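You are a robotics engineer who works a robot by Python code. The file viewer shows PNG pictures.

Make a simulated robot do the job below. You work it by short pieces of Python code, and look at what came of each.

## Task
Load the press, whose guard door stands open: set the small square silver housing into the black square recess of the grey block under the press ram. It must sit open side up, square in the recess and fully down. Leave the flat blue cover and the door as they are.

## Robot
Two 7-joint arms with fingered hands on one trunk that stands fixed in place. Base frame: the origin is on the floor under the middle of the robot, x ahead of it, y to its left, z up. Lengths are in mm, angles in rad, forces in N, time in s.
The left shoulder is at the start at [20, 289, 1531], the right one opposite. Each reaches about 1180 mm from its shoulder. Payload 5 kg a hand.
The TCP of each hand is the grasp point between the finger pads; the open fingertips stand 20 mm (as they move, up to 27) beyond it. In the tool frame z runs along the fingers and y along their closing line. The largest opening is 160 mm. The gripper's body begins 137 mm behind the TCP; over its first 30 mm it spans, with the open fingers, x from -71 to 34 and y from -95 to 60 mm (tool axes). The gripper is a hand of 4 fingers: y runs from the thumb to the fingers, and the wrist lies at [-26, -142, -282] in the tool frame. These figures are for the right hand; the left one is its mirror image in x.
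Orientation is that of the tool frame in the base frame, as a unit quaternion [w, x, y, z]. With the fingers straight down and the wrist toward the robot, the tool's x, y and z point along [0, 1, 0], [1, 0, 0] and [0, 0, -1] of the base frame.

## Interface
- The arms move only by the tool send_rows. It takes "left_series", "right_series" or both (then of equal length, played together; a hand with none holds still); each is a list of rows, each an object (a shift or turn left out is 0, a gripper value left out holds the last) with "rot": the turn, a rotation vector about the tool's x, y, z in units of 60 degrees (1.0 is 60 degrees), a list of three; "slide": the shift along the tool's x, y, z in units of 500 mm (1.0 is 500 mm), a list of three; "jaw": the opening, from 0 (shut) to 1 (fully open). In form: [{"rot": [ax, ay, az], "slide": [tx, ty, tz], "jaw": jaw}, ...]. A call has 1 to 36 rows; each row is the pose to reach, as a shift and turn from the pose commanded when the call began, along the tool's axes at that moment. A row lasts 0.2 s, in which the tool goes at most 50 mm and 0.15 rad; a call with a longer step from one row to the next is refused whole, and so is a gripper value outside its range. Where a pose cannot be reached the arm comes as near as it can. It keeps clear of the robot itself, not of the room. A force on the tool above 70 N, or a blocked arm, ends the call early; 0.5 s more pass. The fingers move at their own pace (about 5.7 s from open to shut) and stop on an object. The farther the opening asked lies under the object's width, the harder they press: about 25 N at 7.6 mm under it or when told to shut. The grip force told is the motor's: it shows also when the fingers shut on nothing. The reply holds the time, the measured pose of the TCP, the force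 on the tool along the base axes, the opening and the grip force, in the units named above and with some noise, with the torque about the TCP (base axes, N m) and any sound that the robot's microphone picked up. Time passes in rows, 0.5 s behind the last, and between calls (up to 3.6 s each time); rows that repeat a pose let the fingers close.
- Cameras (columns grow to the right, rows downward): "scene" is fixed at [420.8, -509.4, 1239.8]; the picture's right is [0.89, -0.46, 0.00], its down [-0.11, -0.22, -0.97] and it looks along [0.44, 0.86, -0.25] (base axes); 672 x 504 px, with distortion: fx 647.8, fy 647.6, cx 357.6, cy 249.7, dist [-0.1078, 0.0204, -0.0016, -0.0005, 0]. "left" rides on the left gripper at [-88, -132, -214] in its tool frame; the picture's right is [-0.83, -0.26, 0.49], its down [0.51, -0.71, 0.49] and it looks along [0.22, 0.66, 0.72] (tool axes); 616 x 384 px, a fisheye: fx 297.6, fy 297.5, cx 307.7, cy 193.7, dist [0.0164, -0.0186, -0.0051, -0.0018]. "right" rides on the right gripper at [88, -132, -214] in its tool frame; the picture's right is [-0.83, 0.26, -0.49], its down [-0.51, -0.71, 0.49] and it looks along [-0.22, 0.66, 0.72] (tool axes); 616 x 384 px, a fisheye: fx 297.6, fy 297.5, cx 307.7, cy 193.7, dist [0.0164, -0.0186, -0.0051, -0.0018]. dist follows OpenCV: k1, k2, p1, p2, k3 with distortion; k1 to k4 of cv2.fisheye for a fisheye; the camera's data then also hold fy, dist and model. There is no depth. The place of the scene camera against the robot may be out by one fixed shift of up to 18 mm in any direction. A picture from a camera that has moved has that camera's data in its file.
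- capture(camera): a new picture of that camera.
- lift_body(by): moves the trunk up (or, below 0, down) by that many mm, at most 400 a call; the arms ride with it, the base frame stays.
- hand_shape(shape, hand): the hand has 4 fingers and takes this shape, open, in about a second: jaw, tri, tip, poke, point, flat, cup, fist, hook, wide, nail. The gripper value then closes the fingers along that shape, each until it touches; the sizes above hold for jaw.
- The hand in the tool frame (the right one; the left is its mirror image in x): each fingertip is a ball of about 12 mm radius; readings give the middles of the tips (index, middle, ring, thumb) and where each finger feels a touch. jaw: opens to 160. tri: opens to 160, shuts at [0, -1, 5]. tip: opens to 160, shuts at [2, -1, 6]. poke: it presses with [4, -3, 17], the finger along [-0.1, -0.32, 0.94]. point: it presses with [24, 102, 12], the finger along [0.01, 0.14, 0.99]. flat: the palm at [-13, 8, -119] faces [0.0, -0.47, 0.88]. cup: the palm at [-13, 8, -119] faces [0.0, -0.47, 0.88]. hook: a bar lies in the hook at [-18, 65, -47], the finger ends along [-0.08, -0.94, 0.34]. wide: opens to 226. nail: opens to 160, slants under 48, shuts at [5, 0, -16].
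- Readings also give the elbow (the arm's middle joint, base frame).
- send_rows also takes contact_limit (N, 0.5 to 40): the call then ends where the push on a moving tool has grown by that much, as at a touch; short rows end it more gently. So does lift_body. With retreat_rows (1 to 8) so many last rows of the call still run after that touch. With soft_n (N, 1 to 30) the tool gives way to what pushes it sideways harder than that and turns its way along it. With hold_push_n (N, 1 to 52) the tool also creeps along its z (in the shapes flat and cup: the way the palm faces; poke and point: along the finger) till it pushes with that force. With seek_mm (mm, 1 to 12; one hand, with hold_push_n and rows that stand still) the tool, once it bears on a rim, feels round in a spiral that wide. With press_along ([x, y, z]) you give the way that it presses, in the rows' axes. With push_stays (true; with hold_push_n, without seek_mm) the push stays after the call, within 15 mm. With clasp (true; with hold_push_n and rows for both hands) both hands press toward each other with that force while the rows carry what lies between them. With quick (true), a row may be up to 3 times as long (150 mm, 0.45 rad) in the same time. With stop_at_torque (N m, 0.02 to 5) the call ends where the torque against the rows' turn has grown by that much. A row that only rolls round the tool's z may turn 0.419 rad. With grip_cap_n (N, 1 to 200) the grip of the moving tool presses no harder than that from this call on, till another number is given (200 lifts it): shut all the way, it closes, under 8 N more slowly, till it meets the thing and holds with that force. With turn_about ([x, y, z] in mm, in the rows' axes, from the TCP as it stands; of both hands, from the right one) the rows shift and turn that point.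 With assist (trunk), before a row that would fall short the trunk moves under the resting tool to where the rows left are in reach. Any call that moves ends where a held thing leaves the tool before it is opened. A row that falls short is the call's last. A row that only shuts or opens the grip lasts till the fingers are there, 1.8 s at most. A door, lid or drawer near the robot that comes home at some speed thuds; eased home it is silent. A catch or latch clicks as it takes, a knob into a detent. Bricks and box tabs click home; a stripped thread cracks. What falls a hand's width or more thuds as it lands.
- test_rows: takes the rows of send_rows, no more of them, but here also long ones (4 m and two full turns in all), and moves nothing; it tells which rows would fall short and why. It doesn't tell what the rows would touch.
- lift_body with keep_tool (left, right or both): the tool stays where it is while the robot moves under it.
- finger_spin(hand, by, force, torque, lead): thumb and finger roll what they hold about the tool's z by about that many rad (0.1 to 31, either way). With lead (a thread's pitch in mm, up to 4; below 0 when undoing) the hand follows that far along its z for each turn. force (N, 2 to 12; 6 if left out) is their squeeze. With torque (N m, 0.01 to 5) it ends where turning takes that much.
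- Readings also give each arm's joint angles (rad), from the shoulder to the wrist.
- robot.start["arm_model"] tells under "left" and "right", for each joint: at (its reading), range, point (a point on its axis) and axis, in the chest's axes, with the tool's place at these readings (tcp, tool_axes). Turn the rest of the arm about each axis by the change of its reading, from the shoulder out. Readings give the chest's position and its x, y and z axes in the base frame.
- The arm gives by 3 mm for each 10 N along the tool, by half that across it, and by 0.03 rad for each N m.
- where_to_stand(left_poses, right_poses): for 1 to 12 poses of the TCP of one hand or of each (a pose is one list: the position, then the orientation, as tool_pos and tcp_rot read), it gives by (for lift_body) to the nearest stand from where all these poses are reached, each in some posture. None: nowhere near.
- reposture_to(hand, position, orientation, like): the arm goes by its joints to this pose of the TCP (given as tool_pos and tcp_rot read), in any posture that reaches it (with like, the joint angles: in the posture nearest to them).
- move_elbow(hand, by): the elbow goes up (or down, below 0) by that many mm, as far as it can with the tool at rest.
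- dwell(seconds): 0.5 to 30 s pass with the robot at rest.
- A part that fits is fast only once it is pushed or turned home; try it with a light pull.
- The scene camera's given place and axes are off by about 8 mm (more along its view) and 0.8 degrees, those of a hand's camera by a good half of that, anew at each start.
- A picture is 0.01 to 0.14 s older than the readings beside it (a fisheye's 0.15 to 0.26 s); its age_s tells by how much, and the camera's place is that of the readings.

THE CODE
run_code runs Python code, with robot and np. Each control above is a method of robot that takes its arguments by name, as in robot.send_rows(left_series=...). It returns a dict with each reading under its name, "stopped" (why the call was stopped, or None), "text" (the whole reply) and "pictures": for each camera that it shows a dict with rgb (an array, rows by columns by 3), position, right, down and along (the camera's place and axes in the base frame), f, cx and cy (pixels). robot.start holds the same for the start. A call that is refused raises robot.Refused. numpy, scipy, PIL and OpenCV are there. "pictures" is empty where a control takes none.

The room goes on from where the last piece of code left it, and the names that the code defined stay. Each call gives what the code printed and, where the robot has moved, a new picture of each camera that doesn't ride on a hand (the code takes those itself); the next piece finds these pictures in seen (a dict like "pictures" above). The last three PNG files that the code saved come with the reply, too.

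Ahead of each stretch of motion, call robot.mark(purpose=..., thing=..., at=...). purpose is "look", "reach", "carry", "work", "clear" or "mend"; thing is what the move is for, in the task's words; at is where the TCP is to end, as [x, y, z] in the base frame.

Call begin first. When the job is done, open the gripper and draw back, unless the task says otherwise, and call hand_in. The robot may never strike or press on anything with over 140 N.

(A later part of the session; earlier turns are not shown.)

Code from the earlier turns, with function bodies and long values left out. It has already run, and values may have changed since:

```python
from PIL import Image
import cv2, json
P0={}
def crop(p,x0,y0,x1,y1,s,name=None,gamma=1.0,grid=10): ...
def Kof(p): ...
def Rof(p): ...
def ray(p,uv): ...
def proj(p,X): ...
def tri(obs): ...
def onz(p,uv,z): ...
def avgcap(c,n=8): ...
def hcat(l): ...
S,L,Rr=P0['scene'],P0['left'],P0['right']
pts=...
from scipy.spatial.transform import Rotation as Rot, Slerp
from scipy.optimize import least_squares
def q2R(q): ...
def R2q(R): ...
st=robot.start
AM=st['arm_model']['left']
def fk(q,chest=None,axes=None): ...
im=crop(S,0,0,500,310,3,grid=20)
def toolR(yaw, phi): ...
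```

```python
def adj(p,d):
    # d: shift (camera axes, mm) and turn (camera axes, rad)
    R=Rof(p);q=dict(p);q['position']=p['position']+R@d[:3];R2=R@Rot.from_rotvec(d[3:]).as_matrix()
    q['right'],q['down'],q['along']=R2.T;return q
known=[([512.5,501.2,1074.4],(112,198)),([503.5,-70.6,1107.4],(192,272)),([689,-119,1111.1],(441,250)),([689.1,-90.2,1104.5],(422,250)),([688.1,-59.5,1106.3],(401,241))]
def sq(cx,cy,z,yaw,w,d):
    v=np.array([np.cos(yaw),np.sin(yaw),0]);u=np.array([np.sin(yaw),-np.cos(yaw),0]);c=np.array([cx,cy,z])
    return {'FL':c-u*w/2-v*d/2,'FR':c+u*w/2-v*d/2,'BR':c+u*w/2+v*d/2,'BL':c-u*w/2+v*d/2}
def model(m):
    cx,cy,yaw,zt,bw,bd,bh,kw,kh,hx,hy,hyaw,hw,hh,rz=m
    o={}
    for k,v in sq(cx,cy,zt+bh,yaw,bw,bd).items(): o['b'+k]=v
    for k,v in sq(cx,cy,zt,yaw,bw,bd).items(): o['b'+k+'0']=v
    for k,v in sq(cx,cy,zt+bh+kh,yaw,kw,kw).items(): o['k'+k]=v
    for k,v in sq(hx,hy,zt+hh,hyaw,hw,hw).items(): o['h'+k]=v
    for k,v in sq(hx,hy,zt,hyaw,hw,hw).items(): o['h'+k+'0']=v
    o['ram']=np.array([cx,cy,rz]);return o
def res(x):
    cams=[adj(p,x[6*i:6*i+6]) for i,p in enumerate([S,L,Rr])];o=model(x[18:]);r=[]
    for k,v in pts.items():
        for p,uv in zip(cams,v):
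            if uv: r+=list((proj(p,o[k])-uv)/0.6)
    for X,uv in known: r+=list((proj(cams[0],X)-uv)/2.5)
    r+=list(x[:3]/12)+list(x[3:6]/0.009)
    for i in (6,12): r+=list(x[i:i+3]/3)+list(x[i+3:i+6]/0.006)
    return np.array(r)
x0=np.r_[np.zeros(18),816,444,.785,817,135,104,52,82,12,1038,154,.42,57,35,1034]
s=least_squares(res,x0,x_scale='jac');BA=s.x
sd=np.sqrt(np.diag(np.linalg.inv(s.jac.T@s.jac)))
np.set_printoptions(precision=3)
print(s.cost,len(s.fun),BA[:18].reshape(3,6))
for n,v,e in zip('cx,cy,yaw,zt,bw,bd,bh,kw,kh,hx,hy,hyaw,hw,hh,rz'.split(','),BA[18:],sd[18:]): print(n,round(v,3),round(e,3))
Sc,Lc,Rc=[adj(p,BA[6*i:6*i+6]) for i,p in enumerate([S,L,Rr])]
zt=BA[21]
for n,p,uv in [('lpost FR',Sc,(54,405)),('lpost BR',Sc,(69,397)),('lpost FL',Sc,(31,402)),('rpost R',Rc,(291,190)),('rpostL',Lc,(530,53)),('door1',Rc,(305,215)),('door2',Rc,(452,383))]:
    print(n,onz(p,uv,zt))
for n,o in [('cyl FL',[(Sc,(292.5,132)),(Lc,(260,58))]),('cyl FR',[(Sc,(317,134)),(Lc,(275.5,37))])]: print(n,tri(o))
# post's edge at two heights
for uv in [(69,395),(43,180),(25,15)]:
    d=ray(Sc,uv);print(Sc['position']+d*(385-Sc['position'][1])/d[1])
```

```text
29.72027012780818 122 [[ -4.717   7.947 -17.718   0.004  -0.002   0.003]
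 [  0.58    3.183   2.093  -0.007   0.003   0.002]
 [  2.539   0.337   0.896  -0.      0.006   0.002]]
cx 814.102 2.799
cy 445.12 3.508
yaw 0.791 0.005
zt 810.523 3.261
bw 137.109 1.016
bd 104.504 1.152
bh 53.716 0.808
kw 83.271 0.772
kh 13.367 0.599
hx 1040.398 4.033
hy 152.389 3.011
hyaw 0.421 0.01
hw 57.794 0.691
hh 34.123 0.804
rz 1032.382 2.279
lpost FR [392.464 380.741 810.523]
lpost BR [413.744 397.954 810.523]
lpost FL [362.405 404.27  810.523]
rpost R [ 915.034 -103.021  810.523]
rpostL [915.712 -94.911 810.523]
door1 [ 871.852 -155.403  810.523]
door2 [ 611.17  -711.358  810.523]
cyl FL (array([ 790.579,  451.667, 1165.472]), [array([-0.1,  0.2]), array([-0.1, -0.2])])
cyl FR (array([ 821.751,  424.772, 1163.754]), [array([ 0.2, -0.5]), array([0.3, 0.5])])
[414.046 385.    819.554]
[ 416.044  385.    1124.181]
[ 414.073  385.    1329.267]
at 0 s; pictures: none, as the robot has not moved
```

```python
rng=np.array(AM['range'])
chest0=np.array(st['chest position'])
def jac(q,chest):
    T,R,P,A=fk(q,chest)
    return T,R,P,np.vstack([np.cross(A,T-P).T/1000,A.T])
def ikstep(q,T,R,chest,n=30,qb=None,kb=0):
    q=np.array(q,float)
    for i in range(n):
        t,r,P,J=jac(q,chest)
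        e=np.r_[(T-t)/1000,Rot.from_matrix(R@r.T).as_rotvec()]
        if np.abs(e).max()<2e-4: break
        Jp=J.T@np.linalg.inv(J@J.T+1e-4*np.eye(6))
        dq=Jp@e
        if qb is not None and i==0: dq+=kb*(np.eye(7)-Jp@J)@(qb-q)
        q=np.clip(q+dq*min(1,0.2/np.abs(dq).max()),rng[:,0],rng[:,1])
    return q,np.abs(e).max()
POST=np.array([[392,381],[414,398],[403,390],[370,402],[392,420]])
def postclear(P):
    ch=np.vstack([np.linspace(P[a],P[b],20) for a,b in [(1,3),(3,4),(4,5),(5,6)]])
    return np.min(np.linalg.norm(ch[:,None,:2]-POST[None],axis=2))
H=np.array([1040.4,152.4,835]);N=np.array([814,445,897.])
rs=np.random.RandomState(0)
for dz in (-300,-400):
  for nm,T,R in [('pick',H,toolR(24,40)),('place',N,toolR(135.3,40))]:
    ch=chest0+[0,0,dz];out=[]
    for k in range(40):
        q,e=ikstep(rs.uniform(rng[:,0],rng[:,1])*0.7,T,R,ch,80)
        if e<1e-3:
            P=fk(q,ch)[2];out.append(np.r_[q,P[3],postclear(P)])
    out=np.array(out);print(dz,nm);print(np.round(out[np.argsort(out[:,2])][::2],2) if len(out) else None)
```

```text
-300 pick
[[   1.05   -0.2    -2.57    0.69   -0.08    0.84   -2.85  418.36  219.21 1038.28  155.14]
 [   1.33   -0.34   -1.59    0.69   -0.67    0.72    3.    439.25  170.54 1126.66  190.  ]
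 [   1.33   -0.34   -1.59    0.69   -0.67    0.72    3.    439.27  170.54 1126.72  190.  ]
 [   1.51   -0.3    -1.      0.69    2.11   -0.57   -0.35  453.82  186.87 1185.58  175.13]
 [   1.57   -0.24   -0.75    0.69   -1.19    0.5     2.71  459.19  204.04 1206.69  161.07]
 [   1.66    0.03    0.12    0.69    1.02   -0.19   -0.35  467.87  297.82 1237.47   84.71]
 [   1.66    0.05    0.19    0.69    0.87   -0.17   -0.26  467.66  305.85 1236.02   77.95]
 [   1.64    0.1     0.33    0.69    0.45   -0.13    0.01  466.79  322.08 1231.54   64.27]
 [   1.64    0.11    0.38    0.69   -2.86    0.13   -3.    466.36  327.35 1229.46   59.81]
 [   1.64    0.12    0.41    0.69    0.17   -0.13    0.22  466.06  330.65 1228.08   57.02]
 [   1.61    0.17    0.55    0.69   -0.36   -0.13    0.62  464.37  345.03 1220.37   44.85]
 [   1.59    0.2     0.67    0.69    2.4     0.15   -2.26  462.55  356.22 1212.31   35.38]
 [   1.55    0.24    0.86    0.69    2.01    0.21   -2.04  459.14  371.23 1197.52   22.85]
 [   1.46    0.29    1.17    0.69   -1.51   -0.31    1.2   452.53  388.26 1169.43   11.49]
 [   1.37    0.32    1.44    0.69    1.4     0.4    -1.95  445.86  395.72 1141.65    5.86]
 [   1.09    0.22    2.38    0.69    0.78    0.68   -2.23  423.13  363.81 1050.38   23.32]]
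-300 place
[[   1.85   -0.4    -0.51    1.09    2.82    1.07   -0.19  430.12  130.   1316.17  220.52]
 [   1.87   -0.36   -0.42    1.09   -0.42   -1.09    3.    433.46  144.62 1325.56  209.52]
 [   1.9    -0.27   -0.25    1.09    2.52    1.14   -0.04  439.83  176.98 1340.21  184.94]
 [   1.89    0.06    0.35    1.09   -1.27   -1.44   -2.96  454.56  306.1  1338.77   77.82]
 [   1.84    0.17    0.55    1.09    1.68    1.56    0.21  455.63  345.45 1319.28   44.76]
 [   1.73    0.29    0.86    1.09    1.4     1.73    0.2   453.53  392.26 1277.26    8.62]
 [   1.5     0.4     1.37    1.09    0.96    1.98    0.1   442.88  431.88 1192.2     7.06]
 [   1.46    0.41    1.44    1.09    0.89    2.01    0.07  440.74  433.97 1178.94    4.58]]
-400 pick
[[   1.54   -0.4    -1.33    0.83    2.24   -0.78   -0.18  443.88  145.27 1111.84  206.72]
 [   1.72   -0.31   -0.82    0.83   -1.23    0.6     2.8   451.55  176.07 1172.47  183.36]
 [   1.76   -0.27   -0.66    0.83   -1.34    0.54    2.77  453.6   191.75 1187.97  171.37]
 [   1.81   -0.19   -0.43    0.83   -1.54    0.44    2.74  456.22  220.21 1206.53  148.9 ]
 [   1.83   -0.15   -0.34    0.83   -1.62    0.4     2.74  456.96  231.65 1211.61  139.91]
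 [   1.84   -0.09   -0.18    0.83   -1.81    0.32    2.77  458.13  255.87 1218.62  119.92]
 [   1.85    0.01    0.06    0.83    0.94   -0.23   -0.2   458.9   292.14 1220.98   89.37]
 [   1.83    0.11    0.29    0.83   -2.86    0.17   -2.9   458.58  326.82 1214.43   60.19]
 [   1.8     0.18    0.49    0.83   -0.42   -0.17    0.76  457.49  353.79 1202.76   37.6 ]
 [   1.79    0.21    0.56    0.83   -0.65   -0.19    0.92  456.93  363.16 1196.86   29.82]
 [   1.72    0.28    0.81    0.83    1.98    0.27   -1.94  454.47  389.81 1173.68    9.43]
 [   1.42    0.39    1.65    0.83    1.23    0.6    -1.91  442.51  425.   1069.89    5.92]
 [   1.4     0.38    1.71    0.83    1.19    0.62   -1.92  441.6   424.3  1062.48    5.04]
 [   1.28    0.35    2.02    0.83    0.99    0.73   -2.01  436.62  413.05 1022.47    8.55]]
-400 place
[[   2.01   -0.4    -0.47    1.15    2.81    1.13   -0.28  410.48  128.87 1281.5   226.3 ]
 [   2.01   -0.4    -0.47    1.15    2.81    1.13   -0.28  410.45  128.85 1281.55  226.32]
 [   2.02   -0.38   -0.44    1.15   -0.37   -1.14    2.89  411.31  134.91 1285.59  221.94]
 [   2.05   -0.31   -0.29    1.15    2.61    1.18   -0.17  415.21  162.59 1300.12  200.97]
 [   2.04    0.07    0.34    1.15    1.93    1.49    0.1   432.25  307.3  1305.65   75.68]
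 [   1.83    0.35    0.97    1.15    1.36    1.87    0.13  440.65  414.81 1220.44    8.17]
 [   1.69    0.41    1.24    1.15    1.12    2.01    0.08  441.04  436.68 1172.04    4.81]]
at 0 s; pictures: none, as the robot has not moved
```

```python
C=np.array([814.1,445.1,0]);yw=0.791
V=np.array([np.cos(yw),np.sin(yw),0]);U=np.array([np.sin(yw),-np.cos(yw),0]);Z=np.array([0,0,1.])
def cell(X): X=np.array(X)-C; return np.stack([X@U,X@V,X@Z],-1)
def onv(p,uv,v):
    d=ray(p,uv);return p['position']+d*(v-(p['position']-C)@V)/(d@V)
for p,uv in [(Sc,(280,78)),(Sc,(190,78)),(Sc,(116,120)),(Lc,(195,12)),(Lc,(122,120)),(Lc,(172,8)),(Lc,(80,135))]: print('hose',cell(onv(p,uv,0)))
print('column',cell(onz(Lc,(322,196),864)),[cell(onv(Sc,uv,v)) for v in (60,80) for uv in [(305,280),(339,280)]],[cell(onv(Lc,uv,v)) for v in (60,80) for uv in [(300,170),(330,153)]])
def chain(l,n=4): return np.vstack([np.linspace(a,b,n) for a,b in zip(l[:-1],l[1:])])
def handcloud(op=160):
    h=op/2+12;k=op/160
    c=[chain([[26,-142,-282,50],[26,-105,-235,44]]),np.array([[-88,-132,-214,28]])]
    for x in (-10,22,55): c.append(chain([[x,-80,-195,27],[x,50,-135,25]],6))
    c.append(chain([[-18,55,-130,18],[-20,62+28*k,-60,18],[-10,h,5,12]]))
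    for x in (20,55): c.append(chain([[x,55,-130,18],[x,52,-60,18],[x,10,-50,14]]))
    c.append(chain([[0,-55,-150,30],[0,-55-15*k,-80,22],[0,-h,3,12]]))
    return np.vstack(c)
BOX={'ram':([-21,-21,1026],[21,21,1040]),'rod':([-9,-9,1026],[9,9,1170]),'cyl':([-24,-24,1164],[24,60,1400]),'col':([-32,55,810],[32,110,1500]),'block':([-69,-52,810],[69,52,864]),'nest':([-42,-42,864],[42,42,878]),
 'table':([-500,-340,700],[560,300,811]),'hose':([-375,-8,1180],[0,15,1260]),'lpost':([-500,-345,810],[-250,-315,1900]),'rpost':([450,-345,810],[490,-310,1900]),'valve':([160,105,810],[410,170,890])}
def clear(T,R,op=160):
    hc=handcloud(op);X=cell(hc[:,:3]@R.T+T);o={}
    for k,(a,b) in BOX.items():
        o[k]=np.min(np.linalg.norm(np.maximum(np.maximum(np.array(a)-X,X-np.array(b)),0),axis=1)-hc[:,3])
    return sorted([(round(v),k) for k,v in o.items()])[:3]
def ik_el(T,R,ch,q0,ey):
    def f(q):
        t,r,P,_=fk(q,ch);return np.r_[t-T,300*Rot.from_matrix(R@r.T).as_rotvec(),0.1*(P[3][1]-ey)]
    s=least_squares(f,np.clip(q0,rng[:,0]+.03,rng[:,1]-.03),bounds=(rng[:,0]+.02,rng[:,1]-.02));return s.x,s.cost
def showpath(qa,qb,ch,op=160,n=11):
    for s in np.linspace(0,1,n):
        q=np.array(qa)+s*(np.array(qb)-qa);T,R,P,_=fk(q,ch)
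        print(round(s,2),T.round(),'el',P[3].round(),'wr',P[5].round(),'post',round(postclear(P)),clear(T,R,op),'up',R[2].round(2))
q0=np.array(st['left_joint angles']);chL=chest0+[0,0,-320]
qpick,c=ik_el(H,toolR(24,38),chL,[1.6,-.25,-.7,.75,1.9,-.5,-.4],200);print(qpick,c,clear(H,toolR(24,38),90))
qplace,c=ik_el(N,toolR(135.3,38),chL,[1.9,-.27,-.25,1.09,2.5,1.14,0],210);print(qplace,c,clear(N,toolR(135.3,38),58))
for T,R in [([900,150,1240],toolR(15,33)),([930,125,1240],toolR(24,38))]:
    qm,c=ik_el(np.array(T),R,chest0,qpick,190);print(qm,c)
    showpath(q0,qm,chest0)
```

```text
hose [ -45.792   -0.    1250.284]
hose [-211.229    0.    1252.878]
hose [-369.225    0.    1182.758]
hose [ -38.729   -0.    1253.098]
hose [-167.855    0.    1239.461]
hose [ -55.494   -0.    1273.303]
hose [-199.564    0.    1263.752]
column [-43.86   61.309 864.   ] [array([-35.383,  60.   , 897.383]), array([ 29.476,  60.   , 903.183]), array([-43.657,  80.   , 890.829]), array([ 22.456,  80.   , 896.741])] [array([-41.26 ,  60.   , 950.804]), array([ 32.141,  60.   , 897.599]), array([-29.894,  80.   , 929.836]), array([ 48.066,  80.   , 873.327])]
[ 1.624 -0.251 -0.708  0.718  1.826 -0.484 -0.37 ] 3.781268191830431e-26 [(10, 'table'), (39, 'valve'), (94, 'ram')]
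[ 1.952 -0.186 -0.109  1.091  2.393  1.213 -0.035] 6.695066142884057e-26 [(5, 'nest'), (19, 'block'), (33, 'col')]
[ 2.107 -0.247 -0.306  1.407  1.924 -0.52  -1.048] 3.7639978041126866e-26
0.0 [ 596.  501. 1084.] el [ 436.  282. 1698.] wr [ 452.  527. 1365.] post 47 [(7, 'hose'), (22, 'lpost'), (85, 'cyl')] up [ 0.    0.01 -1.  ]
0.1 [ 654.  549. 1101.] el [ 434.  273. 1701.] wr [ 484.  512. 1367.] post 62 [(-25, 'hose'), (68, 'cyl'), (70, 'lpost')] up [ 0.17  0.11 -0.98]
0.2 [ 690.  584. 1121.] el [ 432.  264. 1704.] wr [ 516.  494. 1371.] post 79 [(-25, 'hose'), (59, 'col'), (67, 'cyl')] up [ 0.29  0.17 -0.94]
0.3 [ 710.  600. 1135.] el [ 430.  254. 1707.] wr [ 547.  474. 1377.] post 98 [(-14, 'hose'), (60, 'col'), (70, 'cyl')] up [ 0.34  0.19 -0.92]
0.4 [ 720.  593. 1139.] el [ 428.  245. 1710.] wr [ 577.  452. 1384.] post 116 [(-10, 'hose'), (51, 'col'), (58, 'cyl')] up [ 0.34  0.17 -0.92]
0.5 [ 730.  562. 1134.] el [ 426.  236. 1713.] wr [ 605.  428. 1393.] post 135 [(-12, 'hose'), (27, 'col'), (35, 'cyl')] up [ 0.3   0.12 -0.95]
0.6 [ 746.  507. 1127.] el [ 423.  227. 1716.] wr [ 632.  402. 1404.] post 148 [(-15, 'hose'), (-11, 'col'), (-5, 'cyl')] up [ 0.2   0.04 -0.98]
0.7 [ 773.  431. 1127.] el [ 421.  217. 1718.] wr [ 656.  374. 1416.] post 156 [(-25, 'cyl'), (-21, 'hose'), (-8, 'col')] up [ 0.06 -0.05 -1.  ]
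0.8 [ 810.  340. 1141.] el [ 418.  208. 1721.] wr [ 679.  345. 1430.] post 164 [(-25, 'cyl'), (-4, 'hose'), (8, 'rod')] up [-0.13 -0.1  -0.99]
0.9 [ 854.  244. 1178.] el [ 415.  199. 1723.] wr [ 699.  314. 1445.] post 172 [(40, 'cyl'), (78, 'hose'), (80, 'col')] up [-0.34 -0.09 -0.94]
1.0 [ 900.  150. 1240.] el [ 411.  190. 1726.] wr [ 717.  283. 1462.] post 180 [(108, 'cyl'), (159, 'col'), (163, 'hose')] up [-0.54 -0.   -0.84]
[ 2.093 -0.24  -0.212  1.379  2.149 -0.378 -1.128] 6.860243742967485e-26
0.0 [ 596.  501. 1084.] el [ 436.  282. 1698.] wr [ 452.  527. 1365.] post 47 [(7, 'hose'), (22, 'lpost'), (85, 'cyl')] up [ 0.    0.01 -1.  ]
0.1 [ 661.  543. 1102.] el [ 434.  273. 1701.] wr [ 486.  509. 1364.] post 63 [(-25, 'hose'), (60, 'cyl'), (68, 'col')] up [ 0.16  0.13 -0.98]
0.2 [ 703.  574. 1122.] el [ 433.  264. 1703.] wr [ 519.  488. 1366.] post 82 [(-25, 'hose'), (46, 'col'), (54, 'cyl')] up [ 0.26  0.21 -0.94]
0.3 [ 727.  587. 1135.] el [ 431.  254. 1705.] wr [ 551.  464. 1369.] post 102 [(-12, 'hose'), (42, 'col'), (53, 'cyl')] up [ 0.31  0.24 -0.92]
0.4 [ 741.  577. 1138.] el [ 430.  245. 1707.] wr [ 582.  438. 1374.] post 122 [(-9, 'hose'), (33, 'col'), (40, 'cyl')] up [ 0.3   0.23 -0.93]
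0.5 [ 753.  543. 1131.] el [ 428.  236. 1710.] wr [ 611.  410. 1381.] post 140 [(-12, 'hose'), (7, 'col'), (14, 'cyl')] up [ 0.24  0.18 -0.96]
0.6 [ 771.  484. 1123.] el [ 425.  227. 1712.] wr [ 638.  380. 1391.] post 148 [(-25, 'cyl'), (-18, 'col'), (-17, 'hose')] up [ 0.13  0.1  -0.99]
0.7 [ 799.  405. 1121.] el [ 423.  218. 1714.] wr [ 662.  348. 1402.] post 156 [(-25, 'cyl'), (-22, 'hose'), (-10, 'rod')] up [-0.02  0.01 -1.  ]
0.8 [ 837.  312. 1137.] el [ 420.  208. 1716.] wr [ 684.  314. 1415.] post 164 [(-13, 'cyl'), (17, 'hose'), (32, 'rod')] up [-0.21 -0.05 -0.98]
0.9 [ 883.  215. 1176.] el [ 417.  199. 1717.] wr [ 704.  280. 1429.] post 172 [(67, 'cyl'), (99, 'hose'), (102, 'col')] up [-0.42 -0.06 -0.91]
1.0 [ 930.  125. 1240.] el [ 414.  190. 1719.] wr [ 721.  245. 1446.] post 180 [(138, 'cyl'), (179, 'rpost'), (180, 'col')] up [-0.62 -0.   -0.79]
at 0 s; pictures: none, as the robot has not moved
```

```python
T0,R0,_,_=fk(q0)
q=q0.copy()
for s in np.linspace(0,1,11)[1:]:
    q,e=ikstep(q,T0+[0,-215.5*s,0],R0,chest0)
print('back to middle',q,fk(q)[2][3])
t,r,P,J=jac(q0,chest0);print('null',np.linalg.svd(J)[2][-1])
from scipy.interpolate import CubicSpline,PchipInterpolator
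def plan(W,step=32,ang=0.1,ease=True,nmin=3):
    # W: waypoints [x,y,z,yaw,phi]; returns eased samples
    W=np.array(W,float)
    d=np.maximum(np.linalg.norm(np.diff(W[:,:3],axis=0),axis=1)/step,np.radians(np.linalg.norm(np.diff(W[:,3:5],axis=0),axis=1))/ang)
    s=np.r_[0,np.cumsum(d)];f=PchipInterpolator(s,W) if len(W)>2 else (lambda t:W[0]+np.outer(t/s[-1],W[1]-W[0]))
    n=max(nmin,int(np.ceil(s[-1]))+(2 if ease else 0));w=np.ones(n)
    if ease and n>=5: w[0]=w[-1]=.35;w[1]=w[-2]=.7
    return f(np.cumsum(w)/w.sum()*s[-1])
def sim(q,Wp,ch,op=160,every=2):
    for i,w in enumerate(Wp):
        R=toolR(w[3],w[4]);q,e=ikstep(q,w[:3],R,ch);P=fk(q,ch)[2]
        if i%every==0 or i==len(Wp)-1: print(i,w.round(),q.round(2),'el',P[3].round(),'post',round(postclear(P)),clear(w[:3],R,op)[:2],'ERR' if e>1e-3 else '')
    return q
W1=plan([[605.6,501.8,1077.9,0,0],[705,370,1100,-10,5],[830,215,1160,5,22],[920,135,1200,20,36]])
q=sim(q0,W1,chest0)
chL=chest0+[0,0,-300];print()
q=sim(q,plan([[920,135,900,20,36],[1040,152,885,24,38],[1040,152,836,24,38]]),chL,100);print()
q=sim(q,plan([[1040,152,836,24,38],[1030,152,885,25,38],[870,215,915,65,38],[760,340,918,120,38],[765,395,918,135,38],[814,445,918,135,38]]),chL,58)
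```

```text
back to middle [ 2.142 -0.401 -0.328  2.17  -0.452  0.729  0.773] [ 387.061  124.663 1728.628]
null [-0.349 -0.455 -0.433  0.     0.019  0.459  0.523]
0 [ 612.  493. 1079.   -1.    0.] [ 2.   -0.07 -0.64  1.96 -0.87  0.87  0.85] el [ 437.  280. 1694.] post 57 [(1, 'hose'), (36, 'lpost')] 
2 [ 644.  450. 1084.   -6.    1.] [ 2.02 -0.1  -0.6   1.91 -0.93  0.84  0.9 ] el [ 435.  262. 1699.] post 75 [(7, 'hose'), (40, 'cyl')] 
4 [ 681.  401. 1093.   -9.    3.] [ 2.04 -0.13 -0.54  1.83 -1.02  0.8   1.  ] el [ 431.  248. 1705.] post 100 [(12, 'hose'), (16, 'cyl')] 
6 [ 718.  353. 1104.  -10.    6.] [ 2.05 -0.16 -0.49  1.75 -1.09  0.74  1.14] el [ 427.  235. 1710.] post 128 [(-1, 'cyl'), (15, 'hose')] 
8 [ 754.  305. 1121.   -6.   10.] [ 2.07 -0.17 -0.43  1.68 -1.15  0.67  1.33] el [ 424.  228. 1715.] post 147 [(8, 'cyl'), (35, 'hose')] 
10 [ 791.  259. 1140.   -1.   16.] [ 2.08 -0.18 -0.36  1.6  -1.19  0.61  1.53] el [ 421.  223. 1719.] post 152 [(34, 'cyl'), (62, 'hose')] 
12 [ 830.  214. 1160.    5.   22.] [ 2.08 -0.18 -0.31  1.53 -1.2   0.55  1.71] el [ 421.  220. 1718.] post 154 [(61, 'cyl'), (93, 'hose')] 
14 [ 873.  174. 1180.   12.   29.] [ 2.06 -0.18 -0.25  1.44 -1.16  0.48  1.86] el [ 424.  217. 1711.] post 156 [(90, 'cyl'), (125, 'hose')] 
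16 [ 912.  141. 1196.   19.   35.] [ 2.04 -0.19 -0.21  1.37 -1.05  0.42  1.92] el [ 427.  210. 1701.] post 161 [(119, 'cyl'), (154, 'hose')] 
17 [ 920.  135. 1200.   20.   36.] [ 2.04 -0.2  -0.21  1.36 -1.02  0.41  1.93] el [ 427.  207. 1698.] post 164 [(124, 'cyl'), (161, 'hose')] 

0 [936. 137. 900.  21.  36.] [ 2.01 -0.18 -0.19  1.3  -1.08  0.38  1.98] el [ 433.  217. 1389.] post 154 [(74, 'table'), (125, 'cyl')] 
2 [1002.  147.  897.   23.   37.] [ 1.89 -0.1  -0.13  1.   -1.52  0.28  2.4 ] el [ 454.  250. 1337.] post 125 [(71, 'table'), (90, 'valve')] 
4 [1039.  152.  887.   24.   38.] [ 1.76 -0.13 -0.28  0.77 -1.72  0.34  2.76] el [ 463.  241. 1282.] post 132 [(59, 'valve'), (62, 'table')] 
6 [1040.  152.  849.   24.   38.] [ 1.68 -0.11 -0.27  0.71 -1.71  0.32  2.74] el [ 466.  247. 1249.] post 127 [(23, 'table'), (44, 'valve')] 
7 [1040.  152.  836.   24.   38.] [ 1.66 -0.11 -0.26  0.69 -1.71  0.31  2.74] el [ 466.  249. 1237.] post 125 [(11, 'table'), (40, 'valve')] 

0 [1039.  152.  849.   24.   38.] [ 1.69 -0.11 -0.26  0.72 -1.7   0.31  2.72] el [ 466.  247. 1252.] post 127 [(24, 'table'), (46, 'valve')] 
2 [1025.  153.  889.   26.   38.] [ 1.83 -0.11 -0.18  0.9  -1.62  0.26  2.59] el [ 459.  245. 1310.] post 129 [(64, 'table'), (71, 'valve')] 
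4 [984. 164. 902.  34.  38.] [ 1.96 -0.23 -0.24  1.2  -0.91  0.22  2.07] el [ 437.  197. 1367.] post 170 [(77, 'table'), (104, 'valve')] 
6 [929. 185. 911.  48.  38.] [ 2.06 -0.4  -0.36  1.48 -0.35  0.22  1.87] el [ 403.  126. 1397.] post 231 [(85, 'table'), (103, 'ram')] ERR
8 [880. 209. 915.  62.  38.] [ 2.14 -0.4  -0.31  1.64  0.56  0.18  1.2 ] el [ 388.  124. 1427.] post 236 [(75, 'block'), (87, 'ram')] ERR
10 [847. 230. 916.  73.  38.] [ 2.21 -0.4  -0.08  1.68  1.42  0.4   0.35] el [ 371.  117. 1451.] post 247 [(78, 'block'), (83, 'nest')] 
12 [816. 253. 917.  85.  38.] [ 2.23 -0.4  -0.02  1.7   1.7   0.54  0.23] el [ 366.  116. 1458.] post 249 [(74, 'block'), (84, 'ram')] 
14 [788. 278. 917.  96.  38.] [ 2.23 -0.38  0.03  1.68  1.89  0.7   0.18] el [ 368.  123. 1460.] post 243 [(63, 'block'), (68, 'nest')] 
16 [769. 305. 918. 107.  38.] [ 2.21 -0.34  0.06  1.63  2.04  0.85  0.17] el [ 377.  136. 1454.] post 231 [(62, 'nest'), (63, 'block')] 
18 [760. 336. 918. 119.  38.] [ 2.16 -0.3   0.05  1.53  2.17  1.    0.15] el [ 393.  155. 1440.] post 212 [(54, 'nest'), (58, 'block')] 
20 [762. 376. 918. 132.  38.] [ 2.07 -0.24  0.03  1.33  2.3   1.19  0.13] el [ 417.  183. 1409.] post 185 [(40, 'nest'), (48, 'block')] 
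22 [783. 421. 918. 135.  38.] [ 2.02 -0.18 -0.    1.23  2.3   1.22  0.08] el [ 431.  211. 1391.] post 160 [(26, 'nest'), (40, 'block')] 
24 [814. 445. 918. 135.  38.] [ 1.96 -0.13 -0.02  1.1   2.29  1.25  0.01] el [ 443.  230. 1367.] post 143 [(26, 'nest'), (33, 'col')]
at 0 s; pictures: none, as the robot has not moved
```

```python
robot.mark(purpose='reach',thing='small square silver housing',at=[1040,152,836])
r=robot.hand_shape(shape='tip',hand='left');print(r['text'])
CMD={'T':np.array(st['left_tool_pos'],float),'R':toolR(0,0)}
def mkrows(poses,jaw=None):
    rows=[]
    for i,(T,R) in enumerate(poses):
        row={'slide':(CMD['R'].T@(np.array(T)-CMD['T'])/500).tolist(),'rot':(Rot.from_matrix(CMD['R'].T@R).as_rotvec()/np.radians(60)).tolist()}
        if jaw is not None: row['jaw']=float(jaw if np.isscalar(jaw) else jaw[i])
        rows.append(row)
    return rows
def W2P(Wp): return [(w[:3],toolR(w[3],w[4])) for w in Wp]
W1=plan([[605.6,501.8,1077.9,0,0],[650,410,1075,-18,0],[702,316,1090,-23,4],[782,185,1140,-8,19],[920,125,1200,20,36]])
q=sim(q0,W1,chest0,every=1)
t=robot.test_rows(left_series=mkrows(W2P(W1)));print({k:v for k,v in t.items() if k!='pictures'})
p=avgcap('left',3);crop(p,0,0,616,384,2,'a.png',grid=0)
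```

```text
t: 0.9
left_tool_pos: [603.8, 502.7, 1078.5]
left_tcp_rot: [-0.001, 0.706, 0.708, 0.0]
left_contact_force: [-0.4, -0.4, 0.7]
left_moment: [0.04, 0.02, -0.03]
left_opening: 159.8
left_grasp_force: 0.0
left_shape: tip
left_fingertips: [[-0.1, 91.5, 3.8], [15.6, -4.6, -67.0], [45.5, -10.7, -84.2], [-0.6, -93.1, 3.6]]
left_joint angles: [2.016, -0.065, -0.654, 2.009, -0.845, 0.897, 0.829]
left_elbow: [433.5, 284.4, 1696.4]
right_tool_pos: [595.4, -70.0, 1109.7]
right_tcp_rot: [0.001, 0.707, 0.707, -0.001]
right_contact_force: [-0.7, 0.7, -0.1]
right_moment: [0.01, 0.0, -0.02]
right_opening: 159.6
right_grasp_force: 0.0
right_shape: jaw
right_fingertips: [[11.2, 91.2, 4.6], [-19.5, 92.2, 6.5], [-48.3, 92.1, -0.1], [0.1, -93.4, 3.3]]
right_joint angles: [2.101, 0.162, 0.621, 2.117, 0.817, 0.88, -0.841]
right_elbow: [418.0, -342.6, 1732.2]
trunk travel left (down, up): [-532.0, 158.0]
chest position: [10.9, 2.6, 1530.2]
chest axes: [[1.0, 0.0, -0.0077], [0.0, 1.0, -0.0015], [0.0077, 0.0015, 1.0]]
0 [ 610.  492. 1077.   -3.    0.] [ 2.   -0.07 -0.64  1.96 -0.88  0.89  0.84] el [ 438.  281. 1692.] post 56 [(3, 'hose'), (33, 'lpost')] 
1 [ 619.  472. 1076.   -7.    0.] [ 2.   -0.08 -0.63  1.94 -0.92  0.9   0.82] el [ 438.  274. 1691.] post 63 [(11, 'hose'), (34, 'lpost')] 
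2 [ 632.  445. 1075.  -13.    0.] [ 1.99 -0.1  -0.61  1.91 -0.97  0.91  0.81] el [ 438.  263. 1689.] post 73 [(22, 'hose'), (41, 'lpost')] 
3 [ 646.  418. 1075.  -17.    0.] [ 1.99 -0.13 -0.59  1.88 -1.    0.91  0.82] el [ 438.  249. 1688.] post 85 [(33, 'hose'), (46, 'cyl')] 
4 [ 660.  390. 1076.  -20.    0.] [ 2.   -0.16 -0.57  1.86 -1.02  0.89  0.84] el [ 436.  235. 1688.] post 99 [(32, 'cyl'), (42, 'hose')] 
5 [ 675.  364. 1080.  -21.    1.] [ 2.   -0.18 -0.54  1.82 -1.06  0.88  0.89] el [ 434.  225. 1690.] post 113 [(34, 'cyl'), (50, 'hose')] 
6 [ 690.  337. 1085.  -23.    3.] [ 2.01 -0.2  -0.52  1.78 -1.1   0.86  0.95] el [ 432.  218. 1693.] post 128 [(40, 'cyl'), (56, 'hose')] 
7 [ 705.  311. 1091.  -23.    4.] [ 2.02 -0.21 -0.5   1.74 -1.14  0.84  1.03] el [ 430.  211. 1695.] post 144 [(46, 'cyl'), (69, 'hose')] 
8 [ 719.  284. 1098.  -22.    6.] [ 2.03 -0.23 -0.47  1.71 -1.17  0.81  1.12] el [ 427.  203. 1698.] post 158 [(59, 'cyl'), (81, 'hose')] 
9 [ 733.  255. 1108.  -19.    9.] [ 2.04 -0.24 -0.44  1.68 -1.19  0.79  1.23] el [ 424.  197. 1702.] post 172 [(70, 'cyl'), (93, 'hose')] 
10 [ 748.  228. 1118.  -16.   12.] [ 2.05 -0.25 -0.41  1.65 -1.2   0.76  1.34] el [ 421.  192. 1705.] post 177 [(81, 'cyl'), (106, 'hose')] 
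11 [ 763.  205. 1129.  -12.   16.] [ 2.06 -0.26 -0.38  1.62 -1.2   0.73  1.45] el [ 419.  189. 1708.] post 180 [(91, 'cyl'), (117, 'hose')] 
12 [ 781.  186. 1139.   -8.   19.] [ 2.07 -0.25 -0.36  1.59 -1.21  0.7   1.55] el [ 418.  188. 1710.] post 181 [(98, 'cyl'), (124, 'hose')] 
13 [ 800.  172. 1149.   -5.   22.] [ 2.07 -0.25 -0.34  1.56 -1.2   0.67  1.64] el [ 419.  190. 1709.] post 179 [(102, 'cyl'), (130, 'hose')] 
14 [ 820.  159. 1159.   -0.   24.] [ 2.06 -0.25 -0.32  1.52 -1.19  0.64  1.73] el [ 419.  190. 1708.] post 179 [(107, 'cyl'), (137, 'hose')] 
15 [ 843.  147. 1169.    4.   27.] [ 2.06 -0.25 -0.3   1.48 -1.17  0.6   1.8 ] el [ 420.  190. 1706.] post 179 [(114, 'cyl'), (145, 'hose')] 
16 [ 867.  137. 1179.    9.   30.] [ 2.05 -0.24 -0.28  1.44 -1.13  0.55  1.87] el [ 422.  190. 1703.] post 179 [(120, 'cyl'), (154, 'hose')] 
17 [ 892.  129. 1189.   14.   33.] [ 2.04 -0.25 -0.26  1.4  -1.08  0.5   1.93] el [ 423.  189. 1700.] post 179 [(128, 'cyl'), (162, 'hose')] 
18 [ 911.  126. 1196.   18.   35.] [ 2.03 -0.25 -0.25  1.37 -1.04  0.45  1.97] el [ 424.  188. 1696.] post 180 [(131, 'cyl'), (168, 'hose')] 
19 [ 920.  125. 1200.   20.   36.] [ 2.03 -0.25 -0.25  1.36 -1.01  0.43  1.98] el [ 425.  187. 1694.] post 180 [(133, 'cyl'), (170, 'hose')] 
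{'stopped': None, 'text': 'every row is in reach\nleft fingertips at the last pose, as now bent (base frame): [[1005.0, 154.0, 1198.0], [895.0, 172.0, 1246.0], [878.0, 202.0, 1243.0], [831.0, 91.0, 1199.0]]', 'every row is in reach': '', 'left fingertips at the last pose, as now bent (base frame)': [[1005.0, 154.0, 1198.0], [895.0, 172.0, 1246.0], [878.0, 202.0, 1243.0], [831.0, 91.0, 1199.0]]}
at 1 s; pictures: scene, a.png
```

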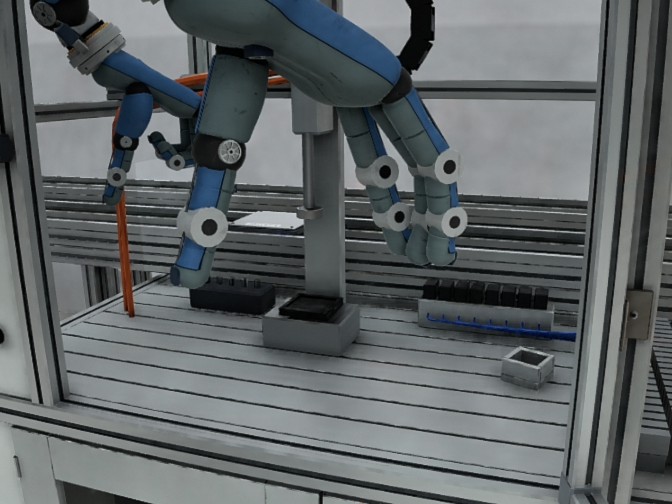

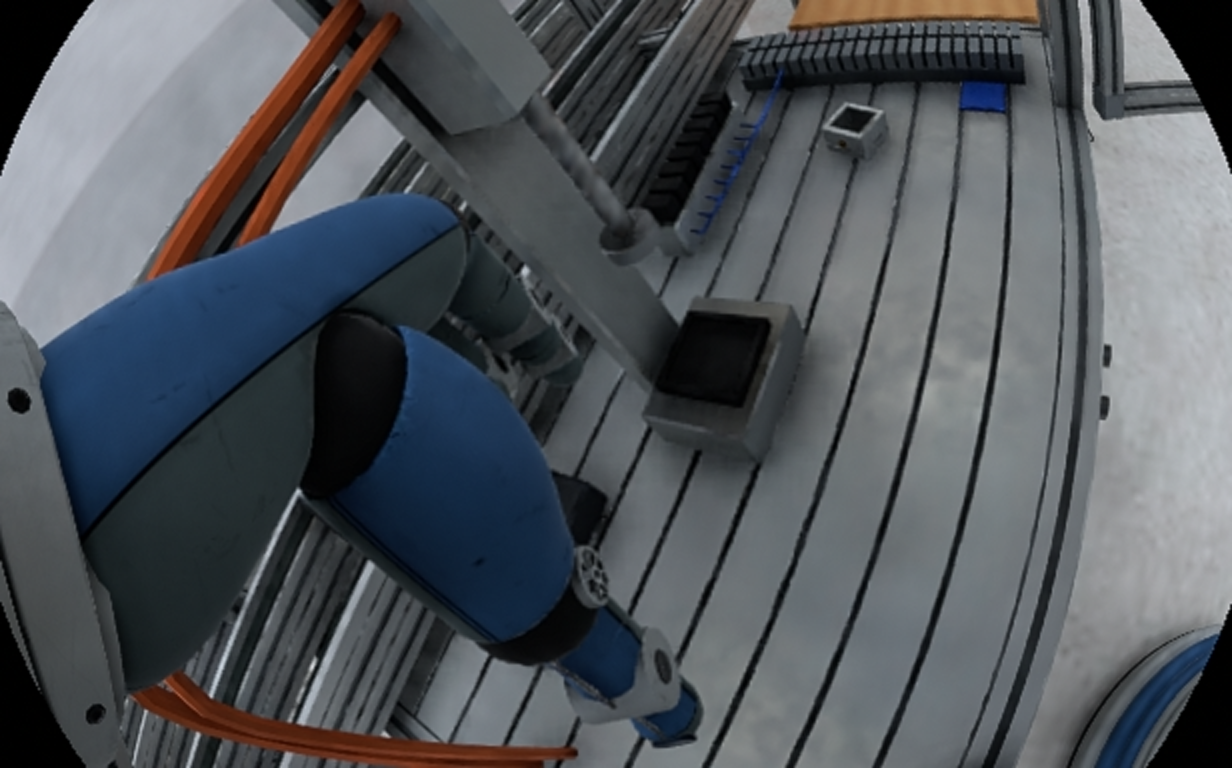

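```python
LOG=[]
def show(r):
    print('stopped:',r['stopped'])
    print('\n'.join(l for l in r['text'].split('\n') if not l.startswith('right_') and not l.startswith('chest axes')))
def go(poses,jaw=None,**kw):
    r=robot.send_rows(left_series=mkrows(poses,jaw),**kw);LOG.append(r)
    if r['stopped'] is None: CMD['T'],CMD['R']=np.array(poses[-1][0],float),poses[-1][1]
    else: CMD['T'],CMD['R']=np.array(r['left_tool_pos'],float),q2R(r['left_tcp_rot'])
    show(r);print('cmd',CMD['T'],'err',np.array(r['left_tool_pos'])-CMD['T'],Rot.from_matrix(q2R(r['left_tcp_rot'])@CMD['R'].T).as_rotvec())
    return r
CMD['T']=np.array([604.7,502.2,1078.2])
Wa=plan([[604.7,502.2,1078.2,0,0],[652,412,1075,-18,0],[690,337,1085,-23,3]])
r=go(W2P(Wa),jaw=np.linspace(0.97,0.75,len(Wa)))
if r['stopped'] is None and r['left_elbow'][1]<262:
    Wb=plan([[690,337,1085,-23,3],[782,185,1140,-8,19],[920,125,1200,20,36]])
    r=go(W2P(Wb),jaw=np.linspace(0.74,0.62,len(Wb)))
```

```text
stopped: None
t: 4.0
left_tool_pos: [688.9, 336.3, 1087.2]
left_tcp_rot: [0.014, 0.834, 0.552, -0.022]
left_contact_force: [0.1, 0.7, 0.9]
left_moment: [-0.01, -0.04, 0.0]
left_opening: 119.9
left_grasp_force: 0.1
left_shape: tip
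left_fingertips: [[-0.1, 72.1, 5.3], [15.6, -6.3, -73.2], [45.2, -11.2, -87.0], [-0.1, -73.8, 5.0]]
left_joint angles: [2.046, -0.183, -0.499, 1.824, -1.1, 0.857, 0.911]
left_elbow: [427.5, 225.8, 1706.1]
left joints allow a turn about the tool's z of: [3.491, -1.047]
trunk travel left (down, up): [-532.0, 158.0]
chest position: [12.6, 1.4, 1531.2]
cmd [ 690.  337. 1085.] err [-1.1 -0.7  2.2] [ 0.001  0.001 -0.   ]
stopped: None
t: 8.0
left_tool_pos: [919.9, 124.7, 1201.1]
left_tcp_rot: [0.25, 0.545, 0.78, -0.179]
left_contact_force: [0.7, -0.7, 0.0]
left_moment: [-0.02, 0.02, 0.01]
left_opening: 99.3
left_grasp_force: 0.0
left_shape: tip
left_fingertips: [[0.3, 61.2, 6.0], [15.7, -5.9, -73.0], [45.2, -11.2, -87.0], [-0.4, -62.5, 4.6]]
left_joint angles: [2.08, -0.178, -0.14, 1.41, -0.956, 0.377, 1.817]
left_elbow: [420.3, 215.9, 1716.7]
left joints allow a turn about the tool's z of: [1.571, -1.396]
trunk travel left (down, up): [-532.0, 158.0]
chest position: [12.7, 0.5, 1528.6]
cmd [ 920.  125. 1200.] err [-0.1 -0.3  1.1] [ 0.001  0.007 -0.   ]
at 8 s; pictures: scene
```

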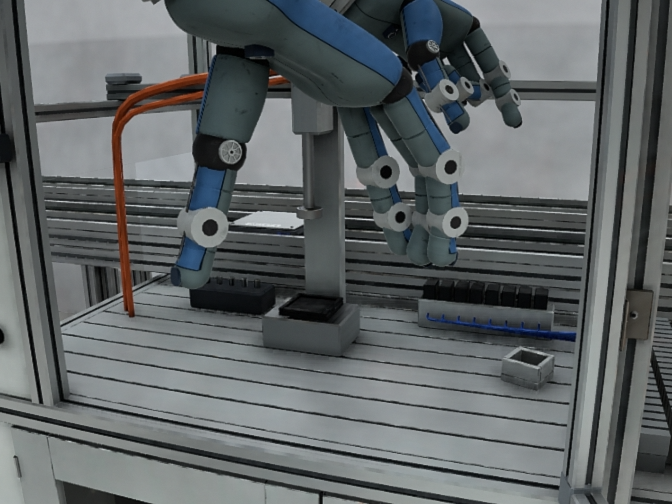

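```python
P1={c:avgcap(c,6) for c in ['scene','left','right']};r1=r
def mark(im,p,X,x0,y0,s,col=(255,0,0),rad=4,line=False):
    uv=(np.atleast_2d(proj(p,X))-[x0,y0]+.5)*s
    if line: cv2.polylines(im,[np.round((uv-.5)*16).astype(np.int32)],True,col,1,cv2.LINE_AA,4)
    else:
        for u in uv: cv2.circle(im,(int(u[0]),int(u[1])),rad,col,-1)
box=np.array([[490,-31,811],[714,-31,811],[714,-151,811],[490,-151,811]])
for c,n in [('left','a.png'),('right','b.png')]:
    im=crop(P1[c],0,0,616,384,2.5,grid=50,gamma=.8)
    mark(im,P1[c],chain(list(box)+[box[0]],8),0,0,2.5,rad=2)
    mark(im,P1[c],[[920,125,811]],0,0,2.5,(0,255,0))
    Image.fromarray(im).save(n)
```

```text
at 8 s; pictures: a.png, b.png
```

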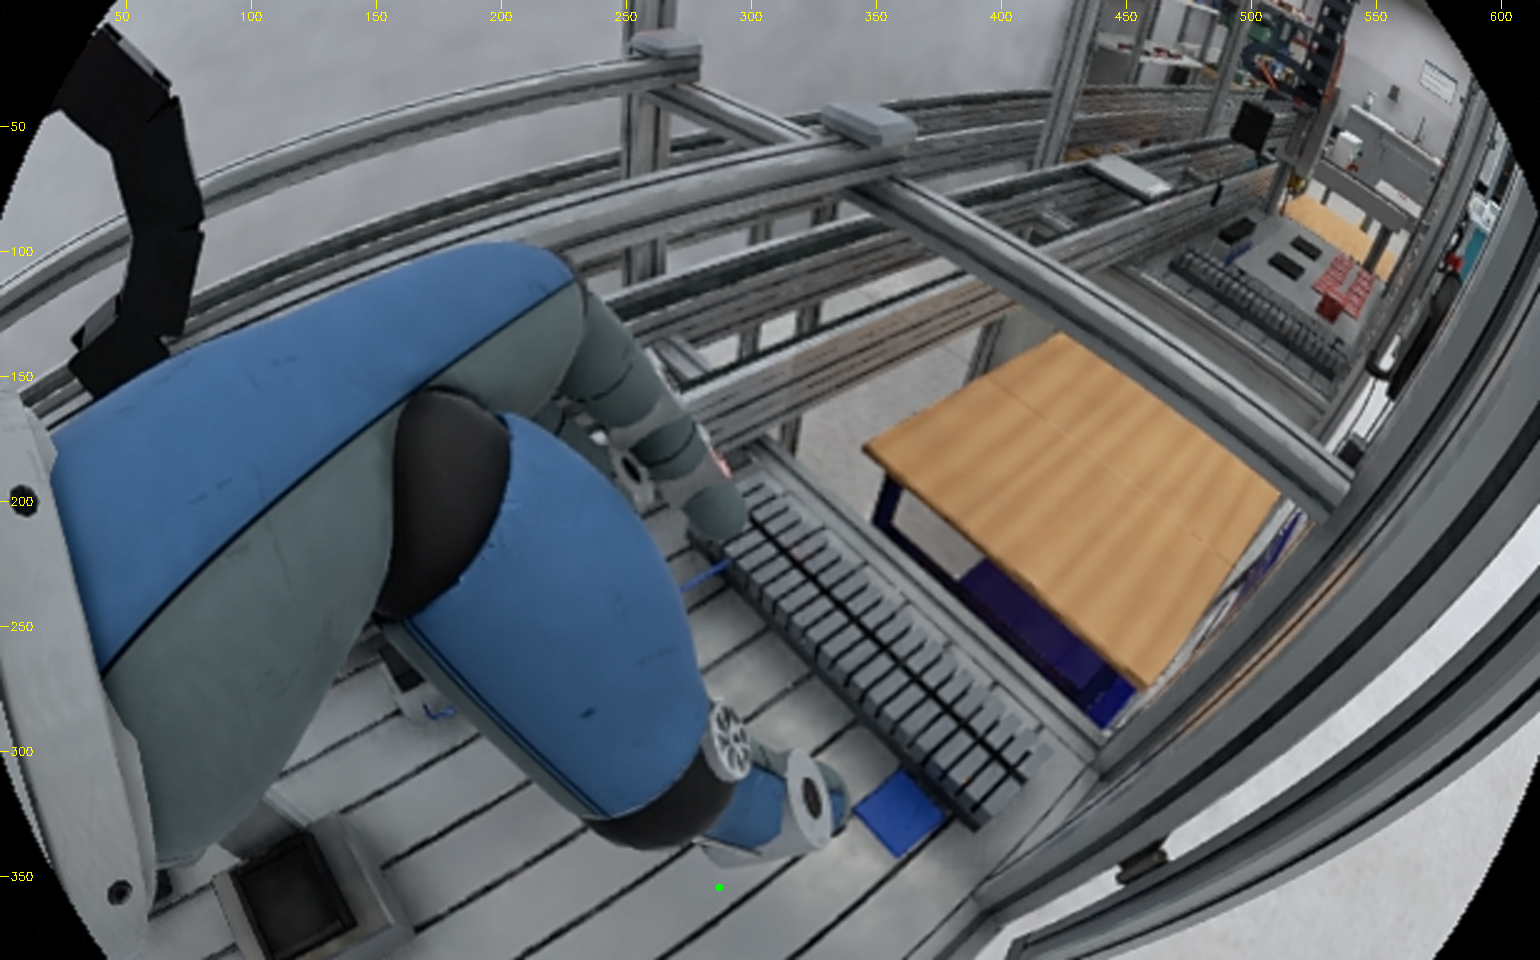

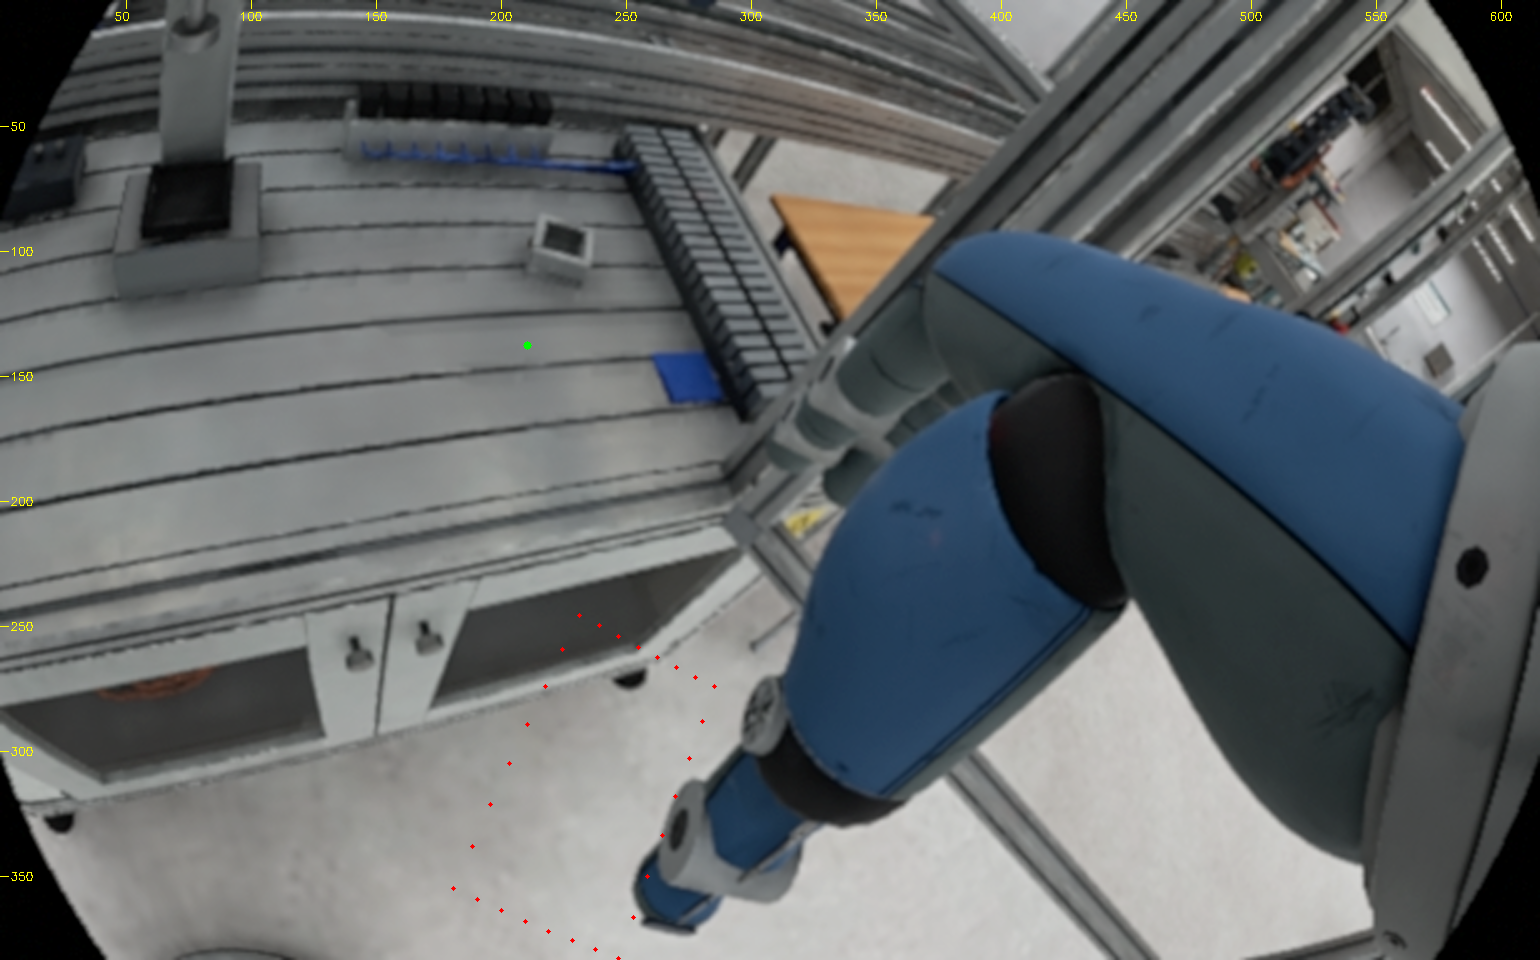

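```python
robot.mark(purpose='reach',thing='small square silver housing',at=[920,125,900])
r=robot.lift_body(by=-300);print(r['text']);r2=r
CMD['T']=CMD['T']+[0,0,-300]
P2={c:avgcap(c,6) for c in ['scene','left','right']}
crop(P2['left'],0,0,616,384,2.5,'a.png',grid=50,gamma=.8);crop(P2['right'],0,0,616,384,2.5,'b.png',grid=50,gamma=.8)
crop(P1['left'],75,310,175,384,10,'c.png',gamma=.55)
```

```text
t: 12.2
left_tool_pos: [919.0, 123.4, 900.7]
left_tcp_rot: [0.251, 0.546, 0.78, -0.179]
left_contact_force: [-1.1, -0.2, 1.0]
left_moment: [0.0, 0.01, 0.03]
left_opening: 99.3
left_grasp_force: 0.0
left_shape: tip
left_fingertips: [[0.3, 61.2, 6.0], [15.7, -5.9, -73.0], [45.2, -11.2, -87.0], [-0.4, -62.5, 4.6]]
left_joint angles: [2.08, -0.187, -0.152, 1.407, -0.969, 0.382, 1.841]
left_elbow: [422.6, 210.2, 1413.9]
right_tool_pos: [596.1, -71.9, 811.7]
right_tcp_rot: [0.0, 0.707, 0.707, 0.0]
right_contact_force: [-0.2, 0.2, 0.1]
right_moment: [-0.04, 0.01, -0.02]
right_opening: 159.6
right_grasp_force: 0.2
right_shape: jaw
right_fingertips: [[11.2, 91.2, 4.6], [-19.5, 92.2, 6.5], [-48.3, 92.1, -0.1], [0.1, -93.4, 3.3]]
right_joint angles: [2.105, 0.162, 0.625, 2.114, 0.824, 0.878, -0.848]
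right_elbow: [415.4, -342.9, 1428.3]
trunk travel left (down, up): [-232.0, 458.0]
chest position: [10.9, 0.7, 1228.2]
chest axes: [[1.0, 0.0, -0.0086], [0.0, 1.0, -0.0001], [0.0086, 0.0001, 1.0]]
at 12 s; pictures: scene, a.png, b.png, c.png
```

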